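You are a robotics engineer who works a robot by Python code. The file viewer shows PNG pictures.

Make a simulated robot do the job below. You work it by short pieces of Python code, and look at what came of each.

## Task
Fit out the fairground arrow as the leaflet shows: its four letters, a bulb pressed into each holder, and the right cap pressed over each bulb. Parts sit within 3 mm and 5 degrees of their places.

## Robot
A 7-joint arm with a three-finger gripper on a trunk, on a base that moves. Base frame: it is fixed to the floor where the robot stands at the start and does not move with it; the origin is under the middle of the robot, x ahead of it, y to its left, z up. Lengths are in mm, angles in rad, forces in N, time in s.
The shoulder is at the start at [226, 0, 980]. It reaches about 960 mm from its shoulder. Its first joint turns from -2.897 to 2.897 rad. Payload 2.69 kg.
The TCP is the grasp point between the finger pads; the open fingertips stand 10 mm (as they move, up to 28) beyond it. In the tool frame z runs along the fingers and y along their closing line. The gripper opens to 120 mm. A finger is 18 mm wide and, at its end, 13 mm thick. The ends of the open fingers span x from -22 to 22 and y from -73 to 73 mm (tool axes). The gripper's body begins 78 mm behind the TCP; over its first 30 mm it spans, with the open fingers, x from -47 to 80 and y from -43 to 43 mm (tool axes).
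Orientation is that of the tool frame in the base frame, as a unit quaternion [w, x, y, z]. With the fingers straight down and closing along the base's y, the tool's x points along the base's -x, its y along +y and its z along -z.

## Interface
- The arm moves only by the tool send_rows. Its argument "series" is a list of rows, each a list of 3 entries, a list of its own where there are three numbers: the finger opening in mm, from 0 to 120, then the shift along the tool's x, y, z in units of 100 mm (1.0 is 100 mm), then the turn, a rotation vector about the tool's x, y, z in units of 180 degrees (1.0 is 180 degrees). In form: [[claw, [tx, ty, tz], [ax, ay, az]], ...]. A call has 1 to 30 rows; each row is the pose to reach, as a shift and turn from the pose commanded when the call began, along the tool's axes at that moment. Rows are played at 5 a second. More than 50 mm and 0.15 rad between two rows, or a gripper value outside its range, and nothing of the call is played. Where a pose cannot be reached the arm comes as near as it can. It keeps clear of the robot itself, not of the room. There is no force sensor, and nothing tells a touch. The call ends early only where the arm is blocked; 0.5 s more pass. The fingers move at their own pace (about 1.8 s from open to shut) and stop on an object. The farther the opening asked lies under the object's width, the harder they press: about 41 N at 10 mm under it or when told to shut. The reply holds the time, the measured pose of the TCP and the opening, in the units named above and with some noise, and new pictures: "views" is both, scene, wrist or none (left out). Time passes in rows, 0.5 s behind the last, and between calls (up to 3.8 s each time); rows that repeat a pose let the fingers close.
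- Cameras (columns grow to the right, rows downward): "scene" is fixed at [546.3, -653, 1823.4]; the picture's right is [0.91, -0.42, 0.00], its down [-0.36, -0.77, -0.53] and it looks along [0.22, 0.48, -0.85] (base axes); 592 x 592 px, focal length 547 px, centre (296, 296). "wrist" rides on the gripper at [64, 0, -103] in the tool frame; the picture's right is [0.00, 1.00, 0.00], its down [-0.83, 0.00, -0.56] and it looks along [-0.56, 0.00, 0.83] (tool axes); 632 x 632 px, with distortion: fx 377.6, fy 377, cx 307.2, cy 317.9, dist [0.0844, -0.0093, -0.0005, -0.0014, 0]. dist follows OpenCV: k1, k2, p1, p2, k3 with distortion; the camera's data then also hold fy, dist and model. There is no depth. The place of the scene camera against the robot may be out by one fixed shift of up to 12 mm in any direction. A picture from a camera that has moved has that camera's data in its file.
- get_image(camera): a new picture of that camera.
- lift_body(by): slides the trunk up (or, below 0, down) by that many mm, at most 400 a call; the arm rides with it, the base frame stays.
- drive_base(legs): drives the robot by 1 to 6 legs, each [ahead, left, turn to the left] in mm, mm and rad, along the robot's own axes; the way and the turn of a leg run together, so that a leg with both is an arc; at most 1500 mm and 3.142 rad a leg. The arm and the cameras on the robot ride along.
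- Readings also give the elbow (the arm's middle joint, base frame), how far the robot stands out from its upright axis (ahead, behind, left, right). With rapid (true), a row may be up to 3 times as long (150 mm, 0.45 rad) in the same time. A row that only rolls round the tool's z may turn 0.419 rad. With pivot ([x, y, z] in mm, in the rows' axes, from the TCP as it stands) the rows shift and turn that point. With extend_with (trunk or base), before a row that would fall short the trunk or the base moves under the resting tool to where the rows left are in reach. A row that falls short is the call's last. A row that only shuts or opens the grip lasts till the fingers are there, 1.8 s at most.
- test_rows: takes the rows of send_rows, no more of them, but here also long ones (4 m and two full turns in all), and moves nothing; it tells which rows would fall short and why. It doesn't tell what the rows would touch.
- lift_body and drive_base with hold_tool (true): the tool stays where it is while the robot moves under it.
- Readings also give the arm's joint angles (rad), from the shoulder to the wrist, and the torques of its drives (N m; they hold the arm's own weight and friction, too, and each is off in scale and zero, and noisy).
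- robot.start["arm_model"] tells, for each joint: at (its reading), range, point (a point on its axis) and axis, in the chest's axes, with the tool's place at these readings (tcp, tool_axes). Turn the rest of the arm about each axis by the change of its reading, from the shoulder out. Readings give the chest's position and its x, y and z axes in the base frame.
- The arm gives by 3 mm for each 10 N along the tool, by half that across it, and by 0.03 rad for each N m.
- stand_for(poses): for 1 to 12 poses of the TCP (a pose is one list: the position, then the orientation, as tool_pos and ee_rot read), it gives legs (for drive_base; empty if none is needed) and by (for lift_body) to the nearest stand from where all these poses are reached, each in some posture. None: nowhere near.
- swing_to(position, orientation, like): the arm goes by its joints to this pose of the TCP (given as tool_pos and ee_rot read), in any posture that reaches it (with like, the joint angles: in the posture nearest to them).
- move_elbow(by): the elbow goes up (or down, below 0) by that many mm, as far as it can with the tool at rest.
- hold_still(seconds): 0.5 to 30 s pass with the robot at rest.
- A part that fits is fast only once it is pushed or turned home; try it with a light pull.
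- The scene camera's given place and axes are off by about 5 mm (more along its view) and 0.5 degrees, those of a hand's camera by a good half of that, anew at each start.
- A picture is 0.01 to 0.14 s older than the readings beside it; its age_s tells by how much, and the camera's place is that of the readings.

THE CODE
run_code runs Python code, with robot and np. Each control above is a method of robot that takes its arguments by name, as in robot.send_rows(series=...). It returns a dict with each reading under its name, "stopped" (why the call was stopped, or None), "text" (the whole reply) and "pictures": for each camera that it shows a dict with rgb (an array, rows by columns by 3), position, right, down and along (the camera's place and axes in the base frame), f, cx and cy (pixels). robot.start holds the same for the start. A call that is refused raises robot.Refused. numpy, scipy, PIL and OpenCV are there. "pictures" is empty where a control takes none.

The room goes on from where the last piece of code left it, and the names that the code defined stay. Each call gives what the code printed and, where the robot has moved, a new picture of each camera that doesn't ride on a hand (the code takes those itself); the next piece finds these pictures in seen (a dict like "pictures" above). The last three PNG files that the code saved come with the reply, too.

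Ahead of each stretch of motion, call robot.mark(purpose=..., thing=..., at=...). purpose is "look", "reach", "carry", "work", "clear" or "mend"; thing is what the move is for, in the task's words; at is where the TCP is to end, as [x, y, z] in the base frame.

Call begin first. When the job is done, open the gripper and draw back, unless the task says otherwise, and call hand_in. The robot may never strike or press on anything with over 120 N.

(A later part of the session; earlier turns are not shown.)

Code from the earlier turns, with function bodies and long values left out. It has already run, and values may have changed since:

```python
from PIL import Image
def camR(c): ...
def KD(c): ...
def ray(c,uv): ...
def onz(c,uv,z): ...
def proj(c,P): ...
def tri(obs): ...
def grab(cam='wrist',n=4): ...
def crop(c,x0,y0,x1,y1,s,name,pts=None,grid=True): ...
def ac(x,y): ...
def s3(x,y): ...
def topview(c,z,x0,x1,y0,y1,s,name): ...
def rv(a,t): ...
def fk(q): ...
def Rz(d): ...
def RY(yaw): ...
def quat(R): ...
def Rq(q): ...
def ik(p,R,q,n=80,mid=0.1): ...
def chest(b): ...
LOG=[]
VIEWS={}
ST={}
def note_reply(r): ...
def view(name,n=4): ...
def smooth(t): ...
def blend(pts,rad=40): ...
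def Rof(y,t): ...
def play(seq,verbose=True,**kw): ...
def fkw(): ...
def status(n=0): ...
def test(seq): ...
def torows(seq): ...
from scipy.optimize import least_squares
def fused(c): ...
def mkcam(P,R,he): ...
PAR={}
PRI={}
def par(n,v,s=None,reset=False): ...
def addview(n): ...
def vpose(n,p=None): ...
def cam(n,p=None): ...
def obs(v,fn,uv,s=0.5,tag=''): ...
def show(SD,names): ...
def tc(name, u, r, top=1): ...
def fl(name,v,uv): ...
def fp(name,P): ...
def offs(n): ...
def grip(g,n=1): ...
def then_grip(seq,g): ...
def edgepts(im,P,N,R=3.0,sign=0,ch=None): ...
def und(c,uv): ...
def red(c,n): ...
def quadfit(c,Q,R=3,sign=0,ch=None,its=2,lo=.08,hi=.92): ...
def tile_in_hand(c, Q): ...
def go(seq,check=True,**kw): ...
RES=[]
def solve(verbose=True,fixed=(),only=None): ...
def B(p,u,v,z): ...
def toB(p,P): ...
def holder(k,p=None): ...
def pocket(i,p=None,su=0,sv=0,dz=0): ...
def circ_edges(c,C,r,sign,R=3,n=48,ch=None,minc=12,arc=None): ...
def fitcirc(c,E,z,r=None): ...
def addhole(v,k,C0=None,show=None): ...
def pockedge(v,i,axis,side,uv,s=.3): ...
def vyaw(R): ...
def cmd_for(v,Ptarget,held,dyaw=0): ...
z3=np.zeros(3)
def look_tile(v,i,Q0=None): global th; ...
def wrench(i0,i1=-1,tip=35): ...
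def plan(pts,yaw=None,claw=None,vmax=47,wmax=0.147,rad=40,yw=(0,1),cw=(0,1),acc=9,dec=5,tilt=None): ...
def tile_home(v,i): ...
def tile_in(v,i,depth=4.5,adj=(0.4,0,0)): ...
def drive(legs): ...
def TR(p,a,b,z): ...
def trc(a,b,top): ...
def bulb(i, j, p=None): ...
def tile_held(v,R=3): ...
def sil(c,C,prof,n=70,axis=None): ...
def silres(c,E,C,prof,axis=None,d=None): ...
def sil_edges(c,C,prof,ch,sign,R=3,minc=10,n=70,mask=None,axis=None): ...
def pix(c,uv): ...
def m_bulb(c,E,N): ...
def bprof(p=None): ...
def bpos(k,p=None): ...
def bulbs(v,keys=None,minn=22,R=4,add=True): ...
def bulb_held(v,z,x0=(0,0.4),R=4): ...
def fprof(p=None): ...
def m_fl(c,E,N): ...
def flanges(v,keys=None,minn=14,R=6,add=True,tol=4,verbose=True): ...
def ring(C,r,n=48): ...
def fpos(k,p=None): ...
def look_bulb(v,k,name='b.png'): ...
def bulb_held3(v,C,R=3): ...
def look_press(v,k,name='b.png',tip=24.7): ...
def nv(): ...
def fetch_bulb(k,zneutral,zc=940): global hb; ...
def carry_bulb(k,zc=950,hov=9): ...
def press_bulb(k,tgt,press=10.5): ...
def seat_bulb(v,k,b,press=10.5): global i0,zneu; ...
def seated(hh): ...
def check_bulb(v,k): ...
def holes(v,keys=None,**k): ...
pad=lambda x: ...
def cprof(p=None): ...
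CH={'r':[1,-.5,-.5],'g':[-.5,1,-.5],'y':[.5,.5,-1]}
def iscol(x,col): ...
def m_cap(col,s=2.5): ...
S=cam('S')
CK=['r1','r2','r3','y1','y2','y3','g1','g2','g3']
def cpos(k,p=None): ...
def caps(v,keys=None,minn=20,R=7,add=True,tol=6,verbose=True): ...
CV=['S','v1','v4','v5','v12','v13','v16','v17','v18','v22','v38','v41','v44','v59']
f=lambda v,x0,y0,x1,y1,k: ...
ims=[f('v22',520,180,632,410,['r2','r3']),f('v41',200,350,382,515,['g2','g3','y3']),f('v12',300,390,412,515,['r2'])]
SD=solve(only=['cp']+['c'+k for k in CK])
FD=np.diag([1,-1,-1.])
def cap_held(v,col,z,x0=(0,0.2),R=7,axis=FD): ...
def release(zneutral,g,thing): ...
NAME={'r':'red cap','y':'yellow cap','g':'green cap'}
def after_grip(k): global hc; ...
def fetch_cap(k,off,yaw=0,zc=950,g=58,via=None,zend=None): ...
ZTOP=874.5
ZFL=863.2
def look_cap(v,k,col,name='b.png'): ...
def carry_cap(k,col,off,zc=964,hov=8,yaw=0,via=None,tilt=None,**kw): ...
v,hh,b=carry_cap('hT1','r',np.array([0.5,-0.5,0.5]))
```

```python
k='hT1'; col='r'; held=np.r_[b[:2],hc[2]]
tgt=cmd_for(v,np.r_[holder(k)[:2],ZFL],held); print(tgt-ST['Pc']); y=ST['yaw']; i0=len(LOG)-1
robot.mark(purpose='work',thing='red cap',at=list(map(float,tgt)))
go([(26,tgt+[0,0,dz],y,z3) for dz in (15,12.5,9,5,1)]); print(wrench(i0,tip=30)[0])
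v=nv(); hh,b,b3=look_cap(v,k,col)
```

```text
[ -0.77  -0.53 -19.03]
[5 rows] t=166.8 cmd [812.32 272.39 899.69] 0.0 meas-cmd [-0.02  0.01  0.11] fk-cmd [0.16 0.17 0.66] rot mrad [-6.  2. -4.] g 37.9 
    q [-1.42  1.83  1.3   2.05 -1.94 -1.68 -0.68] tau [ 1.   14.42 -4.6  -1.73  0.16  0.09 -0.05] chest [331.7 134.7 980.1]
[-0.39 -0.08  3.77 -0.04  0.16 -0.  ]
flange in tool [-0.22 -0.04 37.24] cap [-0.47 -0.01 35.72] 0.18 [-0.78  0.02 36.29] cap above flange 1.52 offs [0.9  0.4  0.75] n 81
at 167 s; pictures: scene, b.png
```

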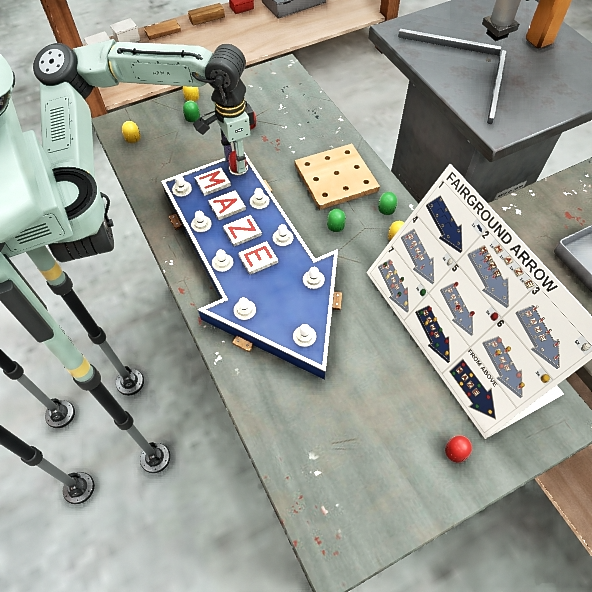

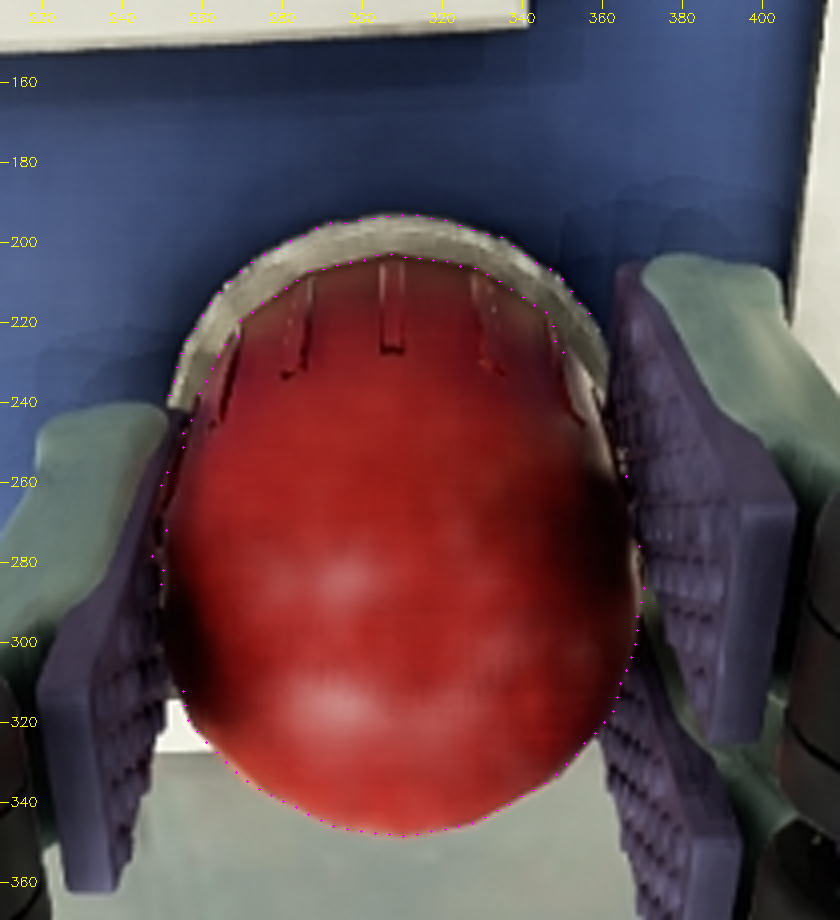

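```python
go([(26,tgt+[0,0,dz],y,z3) for dz in (-3,-7.5,-11)]); print(wrench(i0,tip=30)[0])
v=nv(); hh,b,b3=look_cap(v,k,col)
```

```text
[3 rows] t=167.7 cmd [812.32 272.39 887.69] 0.0 meas-cmd [-0.52 -0.19 12.11] fk-cmd [-1.66  0.64 12.63] rot mrad [-2. -4. -4.] g 37.9 
    q [-1.43  1.84  1.3   2.05 -1.94 -1.67 -0.68] tau [ 1.17  8.63  0.84  1.71 -0.63  0.37  0.03] chest [329.4 135.5 980.3]
[ 3.13  1.68 22.23  0.31  0.83  0.08]
flange in tool [-0.57  0.03 37.39] cap [-0.53 -0.02 35.72] 0.14 [-0.7   0.01 36.01] cap above flange 1.67 offs [ 0.32  0.2  12.89] n 79
at 168 s; pictures: scene, b.png
```

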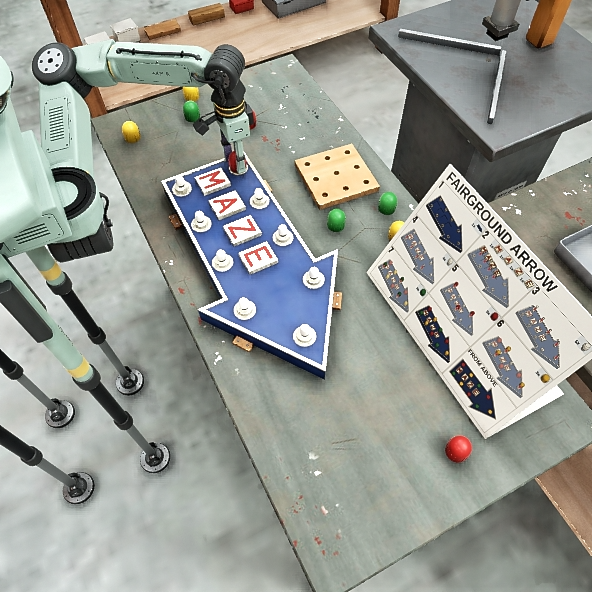

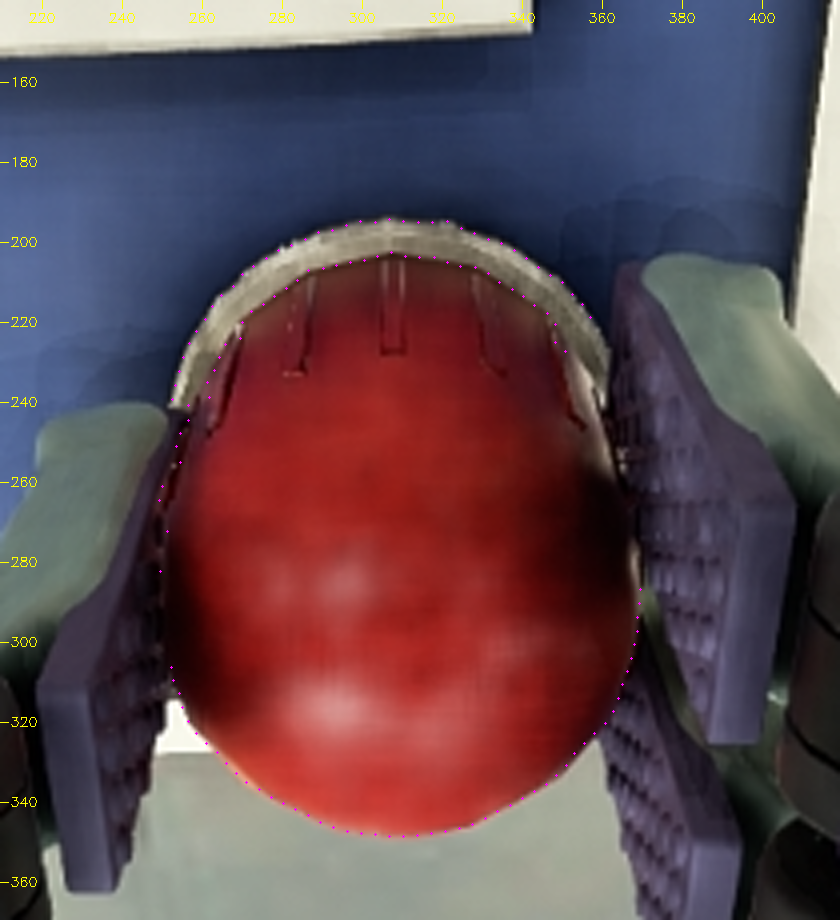

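```python
z0=hh[2]; t=ST['Pc'].copy()
go([(26,np.r_[t[:2],z],y,z3) for z in (893,898,900.5,901.7)]); print(wrench(i0,tip=30)[0])
v=nv(); hh,b,b3=look_cap(v,k,col); print('rise',hh[2]-z0)
if hh[2]-z0<0.8:
    go([(26,np.r_[t[:2],903.2],y,z3)]); print(wrench(i0,tip=30)[0]); v=nv(); hh,b,b3=look_cap(v,k,col); print('rise',hh[2]-z0)
crop(cam('v50'),280,420,365,515,12,'a.png');
```

```text
[4 rows] t=168.8 cmd [812.32 272.39 901.7 ] 0.0 meas-cmd [-0.42 -0.19 -1.9 ] fk-cmd [ 1.03  0.96 -1.15] rot mrad [ 0. -2. -4.] g 37.9 
    q [-1.43  1.84  1.3   2.05 -1.94 -1.67 -0.68] tau [ 0.27 15.98 -6.92 -2.55  0.03 -0.17 -0.05] chest [333.6 135.8 979.4]
[ 1.09 -0.93 -3.65  0.11  0.27 -0.  ]
flange in tool [-0.54  0.02 37.39] cap [-0.53 -0.02 35.72] 0.13 [-0.61 -0.01 35.87] cap above flange 1.67 offs [ 0.44  0.2  -1.11] n 81
rise 0.007683828849138763
[1 rows] t=169.2 cmd [812.32 272.39 903.2 ] 0.0 meas-cmd [-0.42 -0.19 -3.4 ] fk-cmd [ 1.47  1.51 -2.72] rot mrad [ 0. -2. -4.] g 37.9 
    q [-1.43  1.84  1.3   2.05 -1.94 -1.67 -0.68] tau [ 1.46 16.41 -7.7  -2.64 -0.59 -0.15 -0.04] chest [333.8 135.9 979.5]
[ 0.47  1.04 -6.75  0.09 -0.27  0.01]
flange in tool [-0.56  0.01 37.39] cap [-0.51 -0.03 35.72] 0.13 [-0.6  -0.01 35.87] cap above flange 1.67 offs [ 0.43  0.18 -2.61] n 81
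rise 0.0006371161272227255
at 169 s; pictures: scene, b.png, a.png
```

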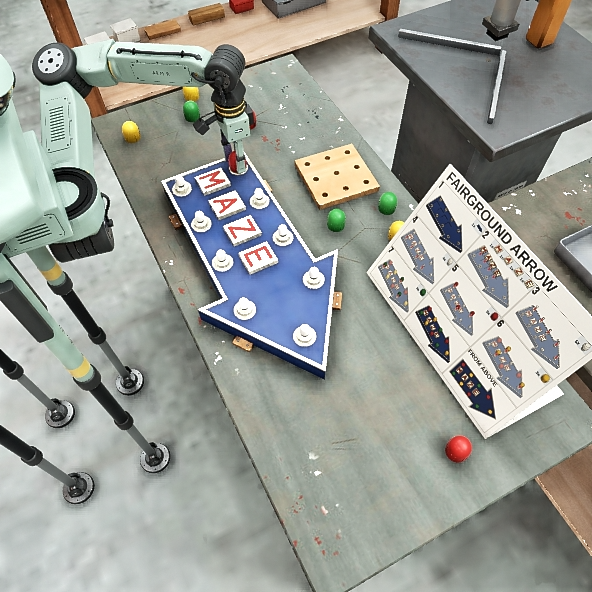

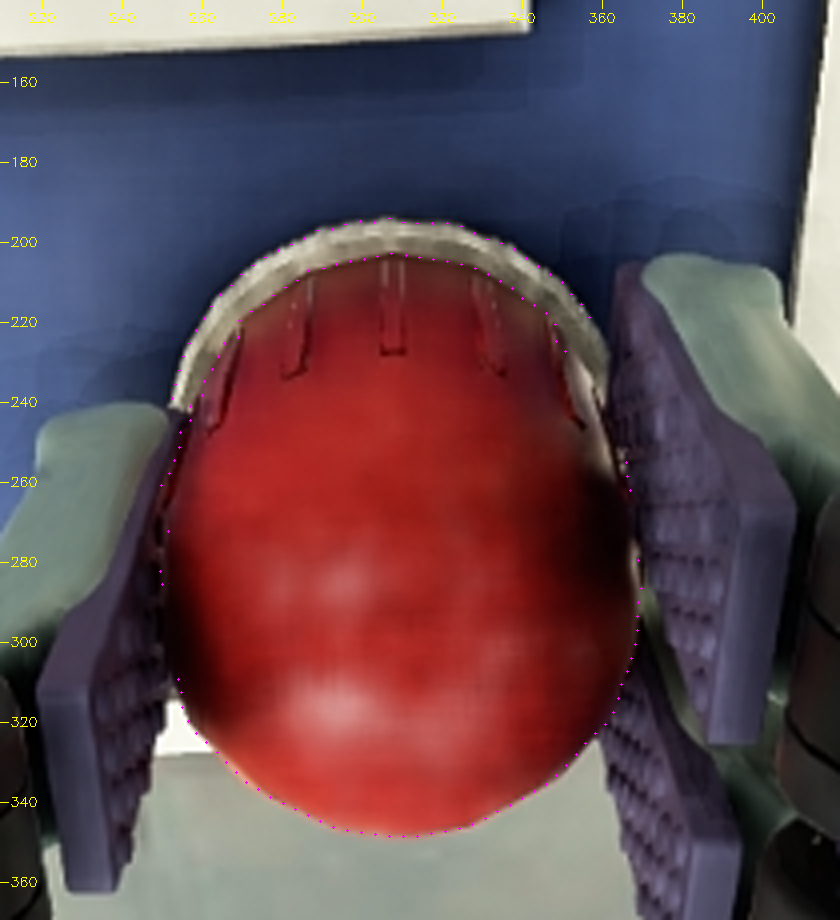

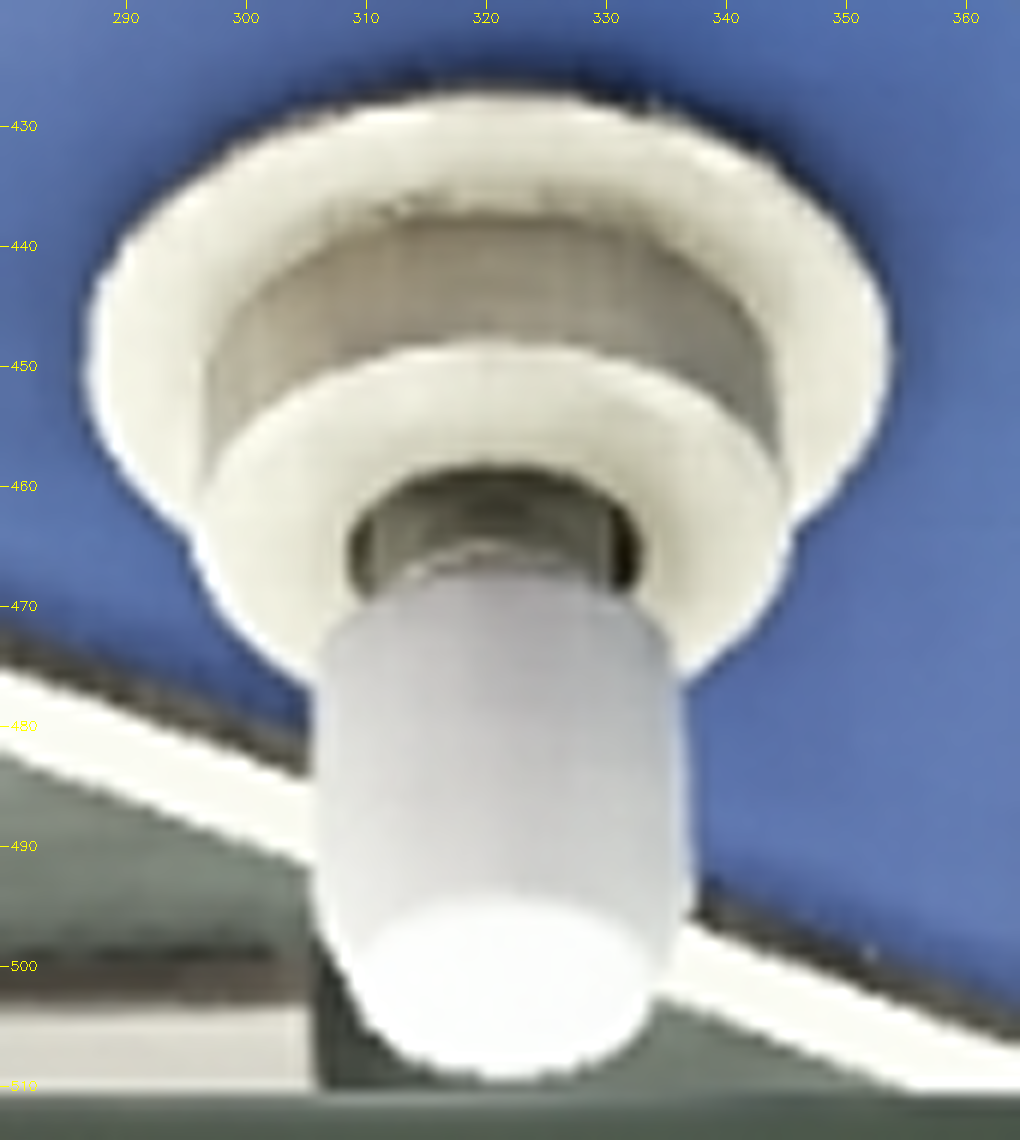

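```python
def bulb_off(v,k,zfree=False):
    c=cam(v); h=holder(k); C=h+[0,0,25.5]
    # local holder position from its own flange
    E=sil_edges(c,fpos(k),fprof(),[1,0,0],-1,2,mask=m_fl,n=120,minc=20)
    s=least_squares(lambda x:silres(c,E,np.r_[x,fpos(k)[2]],fprof()),h[:2],loss='cauchy',f_scale=.15); hl=s.x
    C[:2]=hl
    for R in (2.5,1.5):
        p,N=sil(c,C,bprof(),120); ok=(p>4).all(1)&(p[:,0]<627)&(p[:,1]<507)
        Eb,sg=edgepts(c['rgb'],p[ok],N[ok],R,0,[1,0,0]); i=pix(c,Eb-2.5*N[ok]); Eb=Eb[(sg>6)&(i.min(1)>90)]
        r=least_squares(lambda x:silres(c,Eb,np.r_[x,C[2]],bprof()),C[:2],loss='cauchy',f_scale=.15); C[:2]=r.x
    return v,k,len(E),len(Eb),(C[:2]-hl).round(2),np.median(np.abs(r.fun)).round(2),Eb
ims=[]
for v_,k_ in [('v29','hT1'),('v32','hT1'),('v59','hT1'),('v56','hT2'),('v53','hT3'),('v50','hT4'),('v47','hT4'),('v50','hT5'),('v56','hB3'),('v59','hB2'),('v38','hT1'),('v41','hT2')]:
    o=bulb_off(v_,k_); print(o[:6]); uv=proj(cam(v_),holder(k_)+[0,0,10]); x0=int(np.clip(uv[0]-50,0,532)); y0=int(uv[1]-50)
    ims.append(crop(cam(v_),x0,y0,x0+100,y0+100,4,None,o[6],grid=False))
Image.fromarray(np.concatenate([np.concatenate(ims[i:i+4],1) for i in (0,4,8)],0)).save('a.png')
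```

```text
('v29', 'hT1', 77, 118, array([0.01, 0.39]), np.float64(0.08))
('v32', 'hT1', 82, 117, array([ 0.03, -0.01]), np.float64(0.05))
('v59', 'hT1', 88, 120, array([-0.52,  0.08]), np.float64(0.1))
('v56', 'hT2', 89, 120, array([0.29, 0.01]), np.float64(0.14))
('v53', 'hT3', 89, 120, array([0.17, 0.02]), np.float64(0.15))
('v50', 'hT4', 89, 101, array([0.27, 0.04]), np.float64(0.15))
('v47', 'hT4', 63, 114, array([0.03, 0.06]), np.float64(0.11))
('v50', 'hT5', 90, 116, array([0.05, 0.04]), np.float64(0.07))
('v56', 'hB3', 74, 54, array([0.02, 0.  ]), np.float64(0.06))
('v59', 'hB2', 75, 58, array([-0.07,  0.02]), np.float64(0.06))
('v38', 'hT1', 74, 51, array([-0.29, -0.02]), np.float64(0.07))
('v41', 'hT2', 75, 52, array([0.02, 0.04]), np.float64(0.08))
at 169 s; pictures: a.png
```

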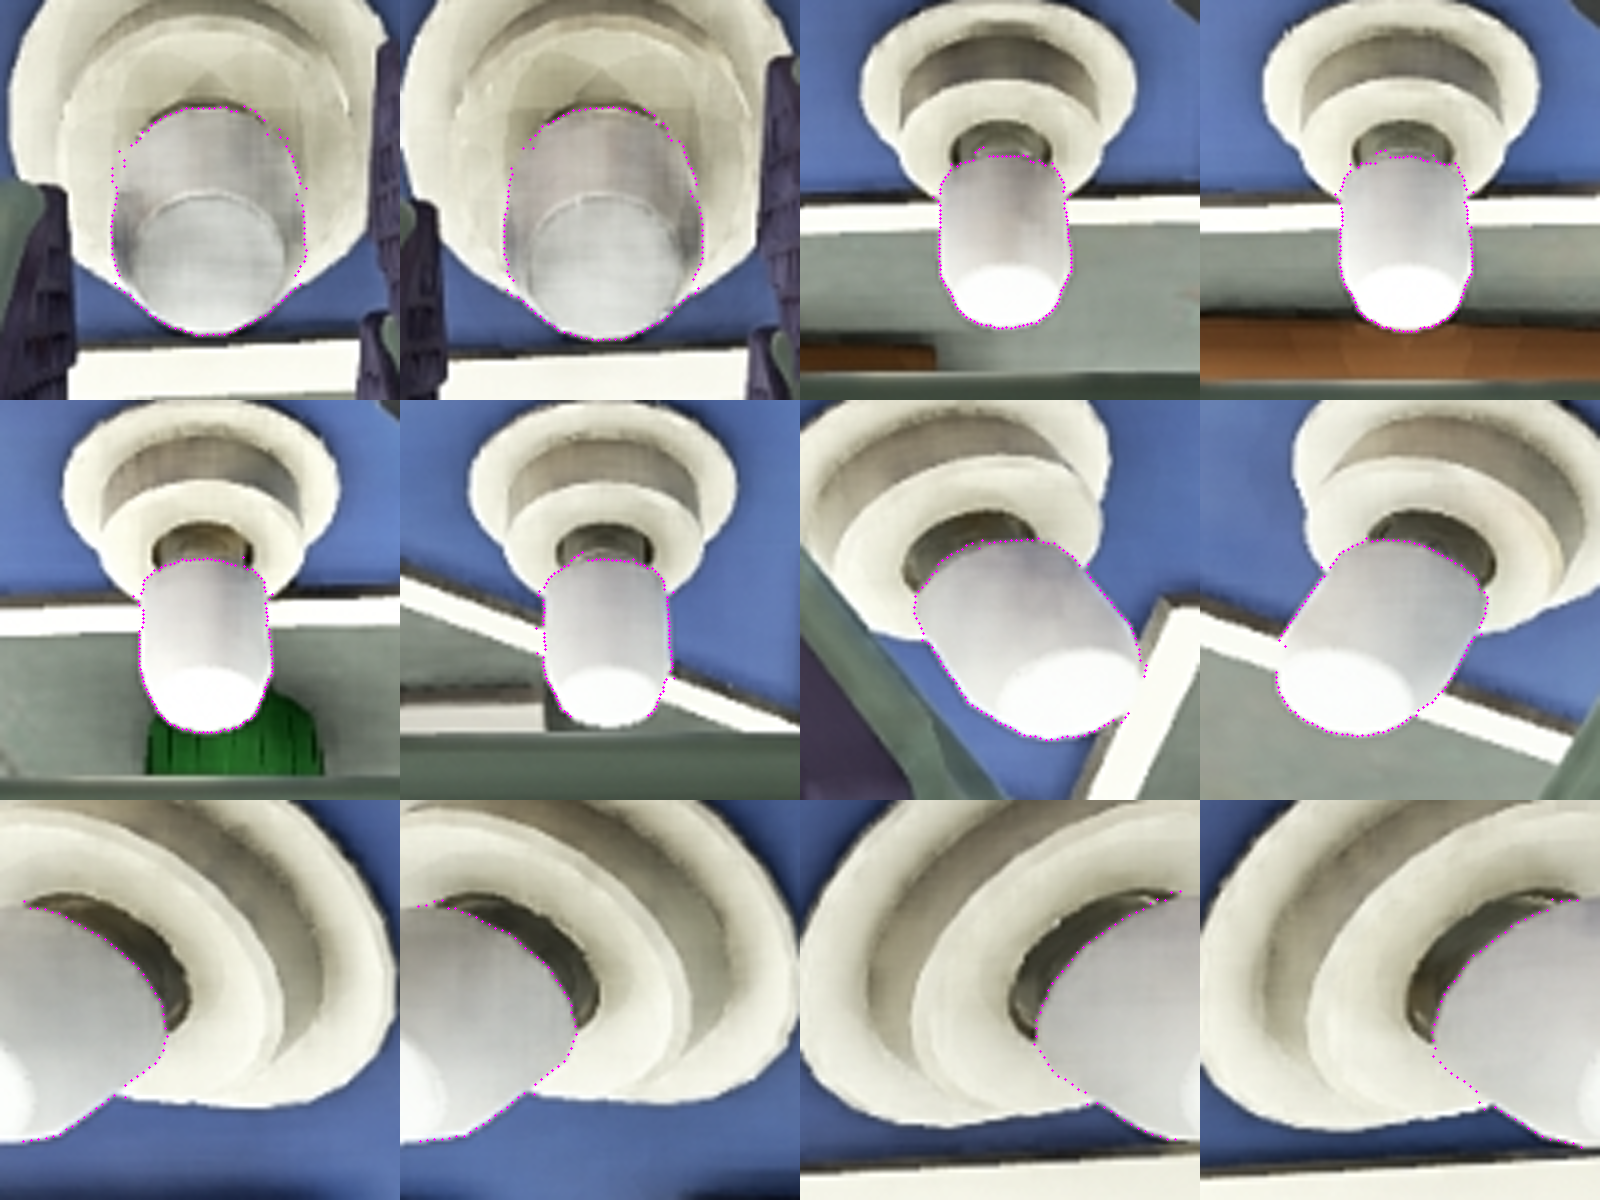

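```python
robot.mark(purpose='mend',thing='red cap',at=[812.3,272.4,945])
t=ST['Pc'].copy()
for z in (906,909,912,915):
    go([(26,np.r_[t[:2],z],y,z3)]); f=wrench(i0,tip=30)[0]; print(f)
    v=nv(); hh,b,b3=look_cap(v,k,col); rise=hh[2]-z0; up=VIEWS[v]['Pf'][2]-900.5; print('rise vs board',rise,'tool up',up)
    if rise>1 or up>1.5: break
```

```text
[1 rows] t=169.7 cmd [812.32 272.39 906.  ] 0.0 meas-cmd [-0.12 -0.39  0.4 ] fk-cmd [1.15 0.49 0.99] rot mrad [-6.  2. -4.] g 37.9 
    q [-1.43  1.85  1.29  2.04 -1.95 -1.68 -0.67] tau [ 0.83 14.41 -5.59 -2.02 -0.07  0.03 -0.01] chest [333.4 135.8 979.7]
[ 0.35 -0.38  0.89  0.18  0.17  0.04]
flange in tool [-0.67  0.53 43.58] cap [-0.51  0.03 35.72] 0.15 [-0.61  0.04 35.9 ] cap above flange 7.86 offs [ 0.44 -0.16  0.78] n 87
rise vs board 6.191146239377062 tool up 6.742631702648509
at 170 s; pictures: scene, b.png
```

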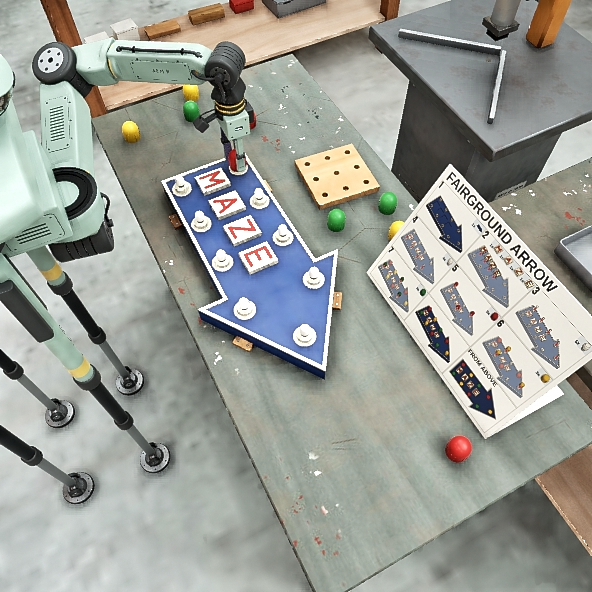

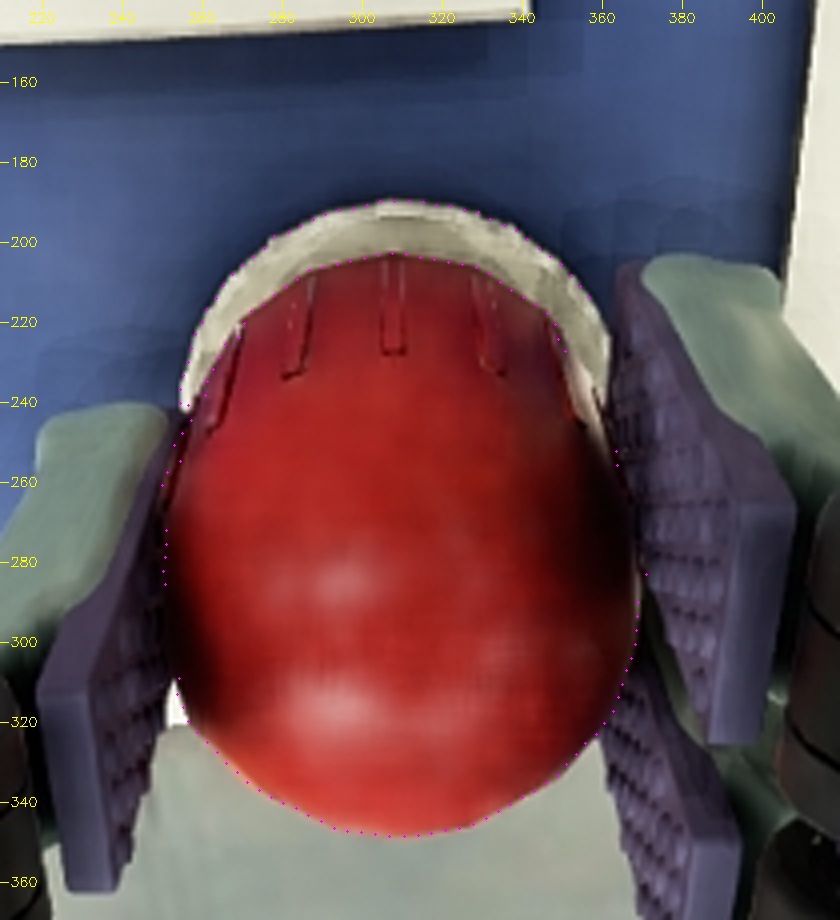

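```python
robot.mark(purpose='mend',thing='bulb',at=[813,291,935])
t=ST['Pc'].copy()
go(plan([np.r_[t[:2],948],[t[0]+2,t[1]+18.5,948]],rad=4,acc=8,dec=5))
v=nv(); hh,b,b3=look_cap(v,k,col); o=bulb_off(v,'hT1'); print(o[:6]); crop(cam(v),200,130,370,300,6,'b.png',o[6]);
```

```text
[5 rows] t=171.2 cmd [814.32 290.89 948.  ] 0.0 meas-cmd [ 0.88 -0.39 -1.3 ] fk-cmd [ 0.78  0.46 -0.35] rot mrad [-6.  2. -4.] g 37.9 
    q [-1.44  1.89  1.22  1.96 -2.01 -1.75 -0.61] tau [ 0.5  15.23 -5.39 -2.35  0.06 -0.09 -0.03] chest [333.4 135.8 979. ]
flange in tool [  0.83 -17.84  84.46] cap [-0.47  0.04 35.72] 0.12 [-0.47  0.04 35.72] cap above flange 48.74 offs [ 0.16 -0.02 -0.45] n 113
('v68', 'hT1', 71, 49, array([-0.16,  0.17]), np.float64(0.12))
at 171 s; pictures: scene, b.png
```

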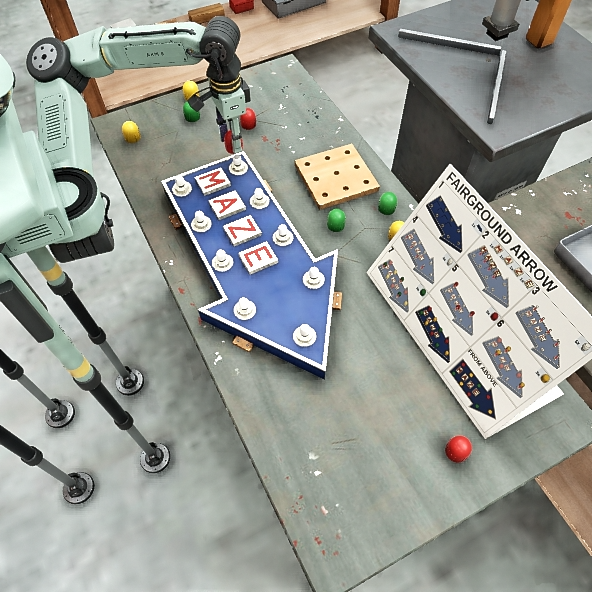

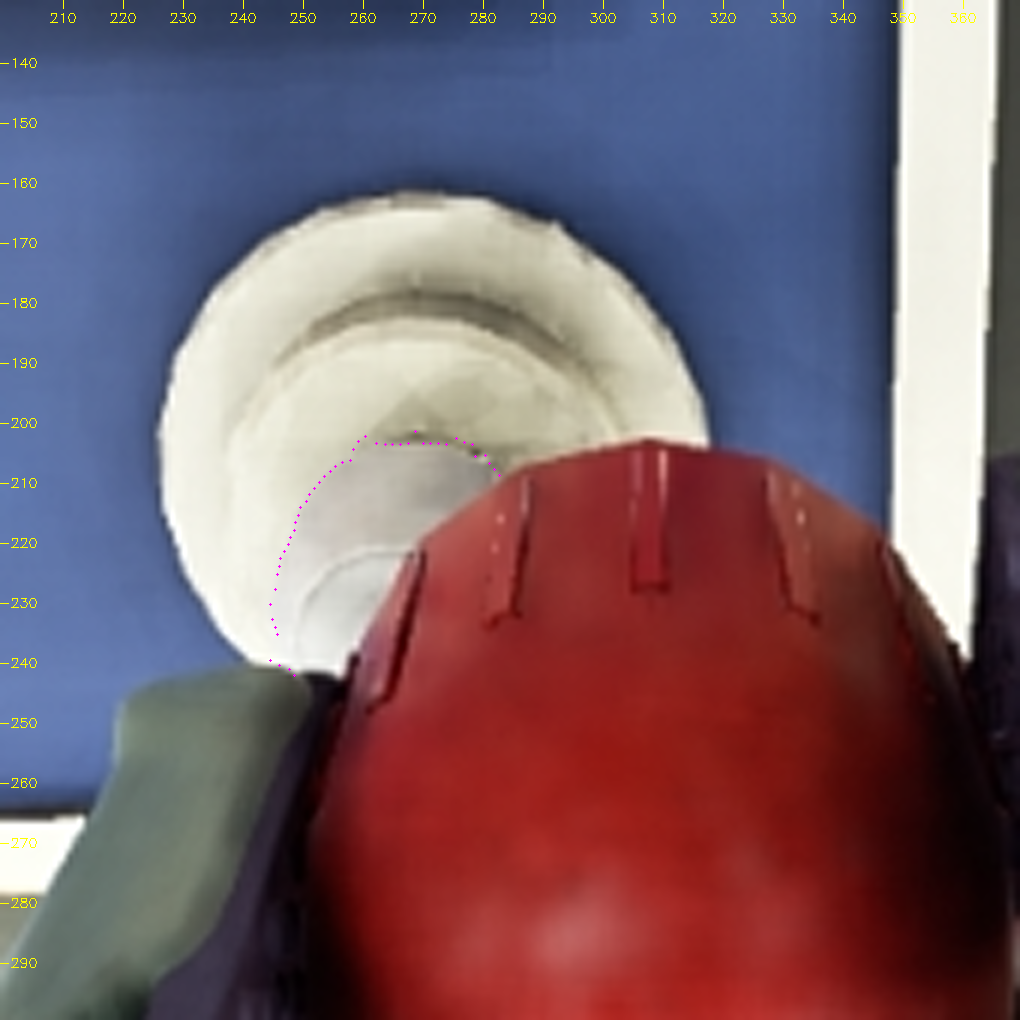

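```python
vb=v; t0=ST['Pc'].copy(); i0=len(LOG)-1
tgt=cmd_for(v,holder('hT1')+[0,0,25.3],np.array([-0.47,-18.4,hc[2]])); print(tgt-t0)
go([(26,tgt+[0,0,dz],y,z3) for dz in (6,1,-3,-6.5,-8.5)]); print(wrench(i0,tip=36)[0])
v=nv(); hh,b,b3=look_cap(v,k,col,'a.png'); print('bulb top above hole edge',hh[2]-hc[2]+ZFL-PAR['zh'][0]); o=bulb_off(v,'hT1'); print(o[:6]); crop(cam(v),200,130,370,300,6,'b.png',o[6]);
```

```text
[ -1.39   0.29 -12.99]
[5 rows] t=172.4 cmd [812.92 291.18 926.51] 0.0 meas-cmd [-1.22  0.42  8.19] fk-cmd [0.64 1.28 9.21] rot mrad [-14.  -6.   0.] g 37.9 
    q [-1.45  1.86  1.23  1.98 -1.98 -1.74 -0.61] tau [ 0.69  9.77 -0.23  1.05 -0.06 -0.12  0.02] chest [331.8 135.9 978.5]
[ 3.07  1.1  18.17 -0.13  0.77  0.05]
flange in tool [  0.1  -17.41  73.33] cap [-0.54  0.22 35.72] 0.18 [-0.29  0.18 35.25] cap above flange 37.6 offs [ 0.14 -0.15  9.76] n 102
bulb top above hole edge 27.15854585803038
('v69', 'hT1', 64, 31, array([-0.1 ,  0.07]), np.float64(0.07))
at 172 s; pictures: scene, a.png, b.png
```

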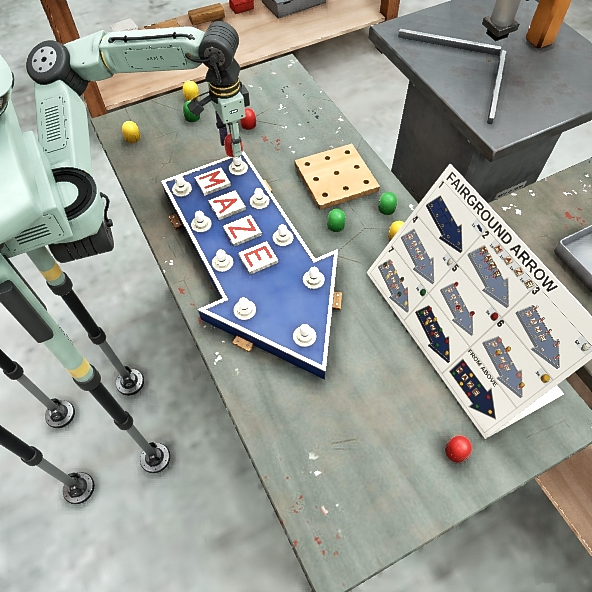

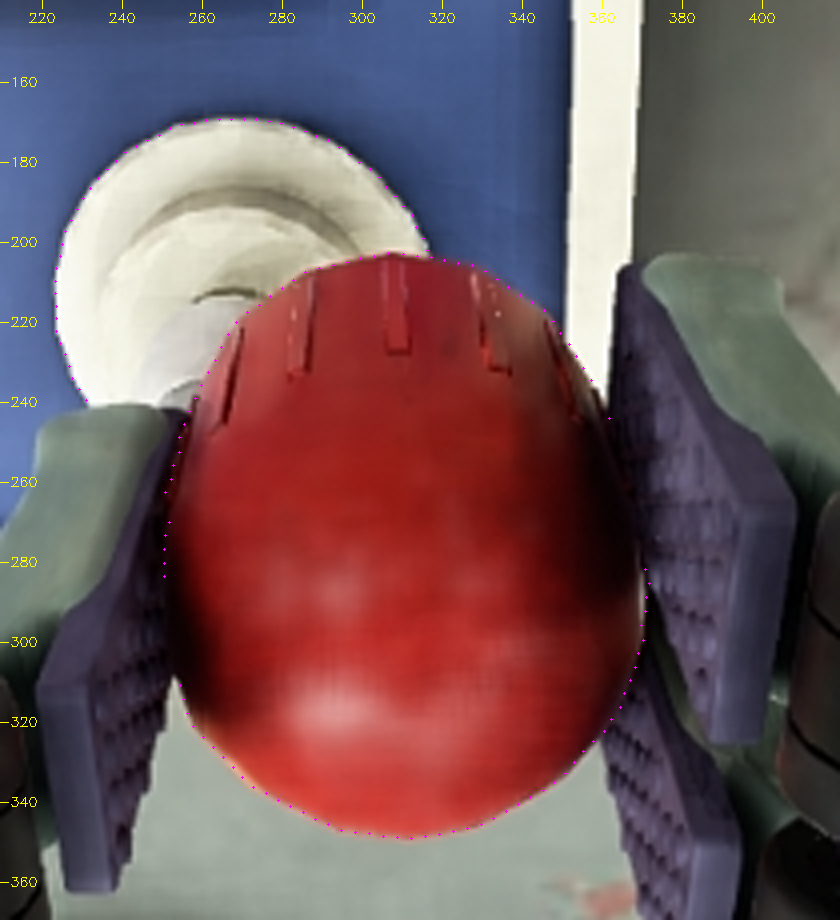

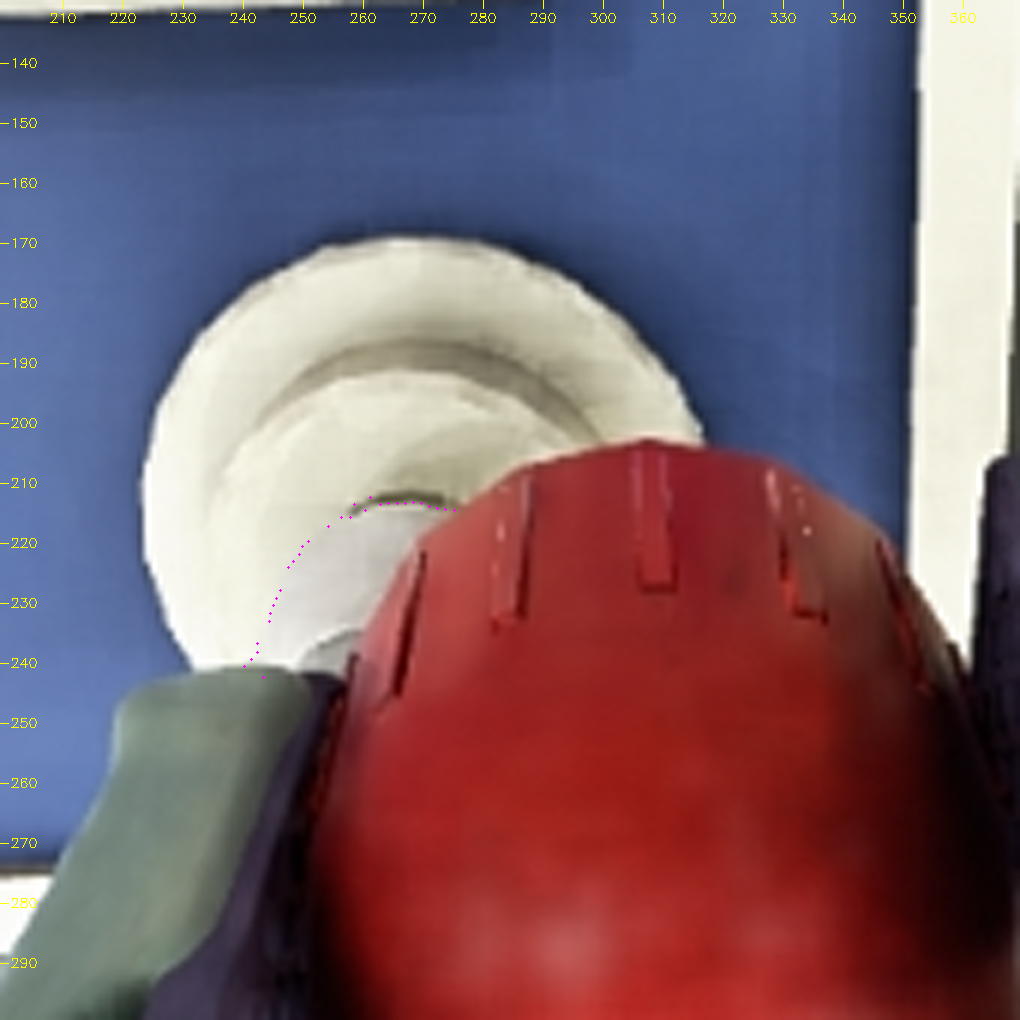

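```python
robot.mark(purpose='look',thing='bulb',at=[841,276,948])
t=ST['Pc'].copy()
go(plan([np.r_[t[:2],945],[841,276,948]],rad=4,acc=7,dec=6))
v=nv(); hh,b,b3=look_cap(v,k,col,'a.png'); o=bulb_off(v,'hT1'); print(o[:6]); crop(cam(v),230,80,400,250,6,'b.png',o[6]);
```

```text
[5 rows] t=173.9 cmd [841. 276. 948.] 0.0 meas-cmd [-0.8  0.3  0.3] fk-cmd [-1.2   1.21  0.52] rot mrad [-4.  2. -6.] g 37.9 
    q [-1.35  1.9   1.25  1.89 -1.99 -1.75 -0.62] tau [-0.06 15.13 -5.69 -2.19  0.05  0.05 -0.06] chest [331.8 135.7 978.9]
flange in tool [26.82 -3.82 85.33] cap [-0.59  0.26 35.72] 0.23 [-0.13  0.16 34.92] cap above flange 49.61 offs [-0.64  0.58  0.47] n 146
('v70', 'hT1', 106, 110, array([-0.  , -0.01]), np.float64(0.1))
at 174 s; pictures: scene, a.png, b.png
```

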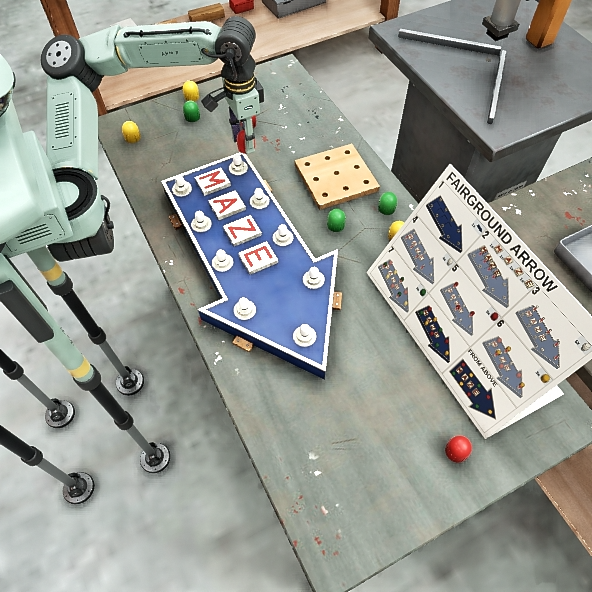

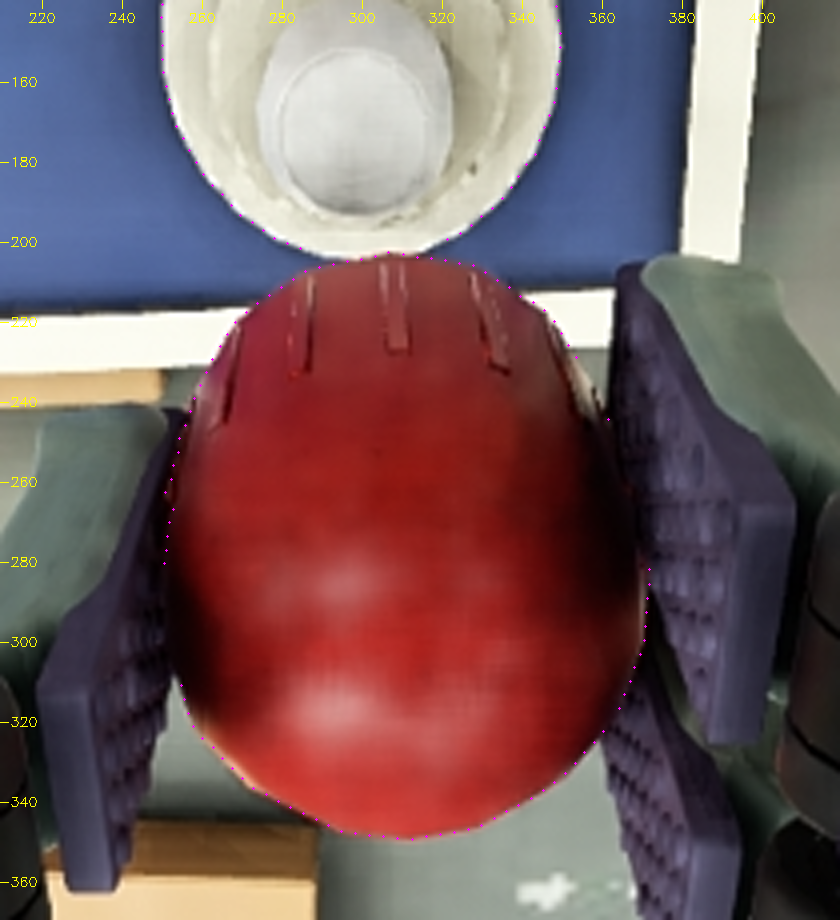

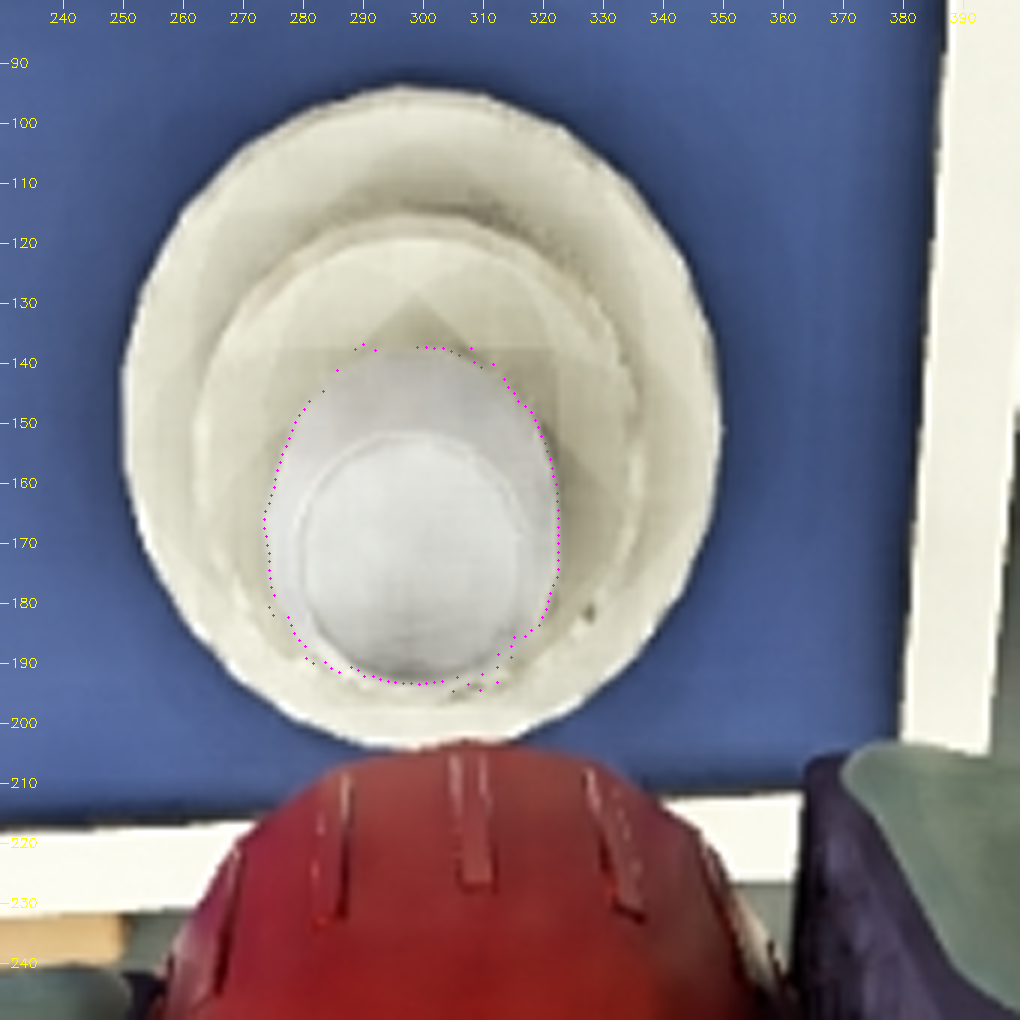

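```python
CSEAT=1.6
hc=np.array([-0.35,0.2,35.3])
robot.mark(purpose='mend',thing='red cap',at=[812.5,272.4,900])
tgt=cmd_for(v,np.r_[holder('hT1')[:2],ZTOP+7],hc)-[0.8,0,0]
go(plan([np.r_[tgt[:2],950],tgt],rad=6,acc=9,dec=3))
v=nv(); hh,b,b3=look_cap(v,k,col)
```

```text
[6 rows] t=175.3 cmd [812.92 271.93 916.33] 0.0 meas-cmd [-0.22  0.17 -1.13] fk-cmd [-0.15  0.62 -0.53] rot mrad [-4.  2. -6.] g 37.9 
    q [-1.42  1.86  1.27  2.03 -1.97 -1.7  -0.67] tau [ 0.26 14.35 -5.56 -2.13  0.04  0.02 -0.04] chest [331.9 135.7 978.5]
flange in tool [-0.25  1.31 52.41] cap [-0.35  0.2  35.3 ] 0.17 [-0.26  0.19 35.14] cap above flange 17.11 offs [ 0.28 -0.46 -0.71] n 93
at 175 s; pictures: scene, b.png
```

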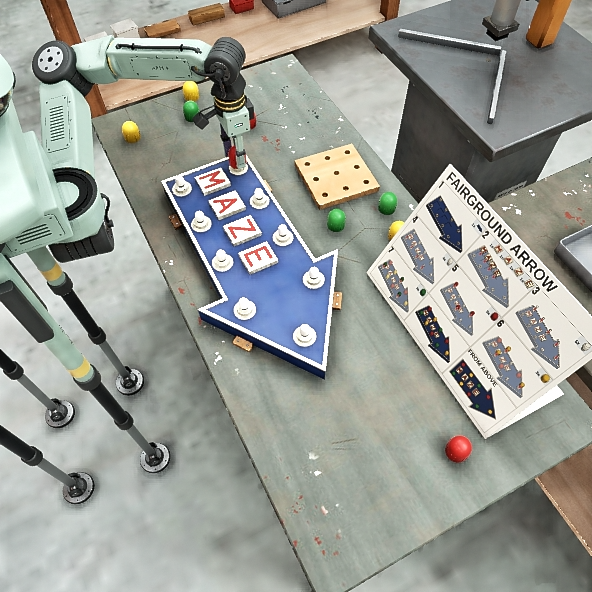

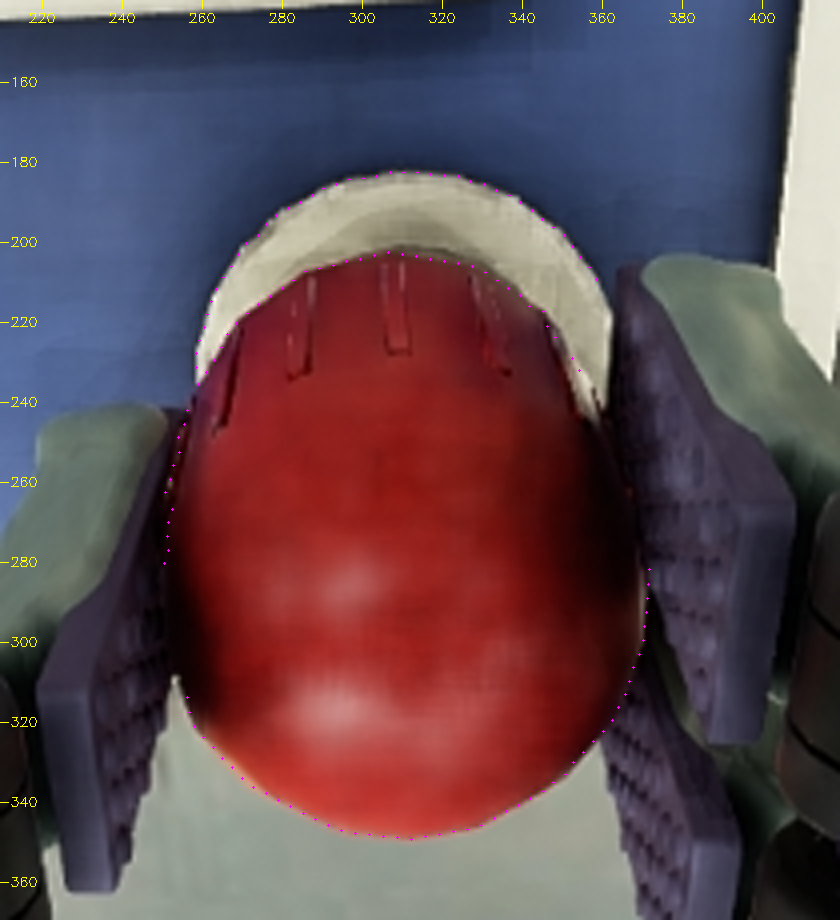

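```python
def seat_cap(v,k,col,b,press=11,pull=1.8,purpose='work'):
    global i0,zneu
    held=np.r_[b[:2],hc[2]]
    tgt=cmd_for(v,np.r_[holder(k)[:2],ZFL+CSEAT],held); print('corr',tgt-ST['Pc']); y=ST['yaw']; tl=ST['tilt']; H=ST['Pc'][2]-tgt[2]; i0=len(LOG)-1
    robot.mark(purpose=purpose,thing=NAME[col],at=list(map(float,tgt)))
    go([(26,tgt+[0,0,dz],y,tl) for dz in (max(H-3.5,12.5),10.5,7,2,-4,-9,-press,-press,-5,-0.5,pull)]); f=wrench(i0,tip=30)[0]
    v=nv(); hh,b,b3=look_cap(v,k,col); zneu=tgt[2]
    d=hh[2]-hc[2]; e=hh[:2]-b[:2]; print('pull force',f[:3],'height',round(d,2),'off centre',e)
    return d,e,f
d,e,f=seat_cap(v,'hT1','r',b,purpose='mend')
```

```text
corr [ -0.12   1.04 -15.52]
[11 rows] t=177.7 cmd [812.81 272.97 902.61] 0.0 meas-cmd [-0.21 -0.47 -2.81] fk-cmd [-0.6  -0.36 -3.86] rot mrad [-2. -2. -4.] g 37.9 
    q [-1.43  1.84  1.3   2.06 -1.94 -1.67 -0.68] tau [-0.63 15.21 -7.06 -2.72 -0.36 -0.87  0.05] chest [332.6 134.7 979.1]
flange in tool [-0.42 -0.11 36.61] cap [-0.55  0.1  35.3 ] 0.12 [-0.55  0.1  35.31] cap above flange 1.31 offs [ 0.07 -0.28 -2.8 ] n 81
pull force [ 2.7  -1.89 -6.49] height 1.31 off centre [ 0.13 -0.22]
at 178 s; pictures: scene, b.png
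```

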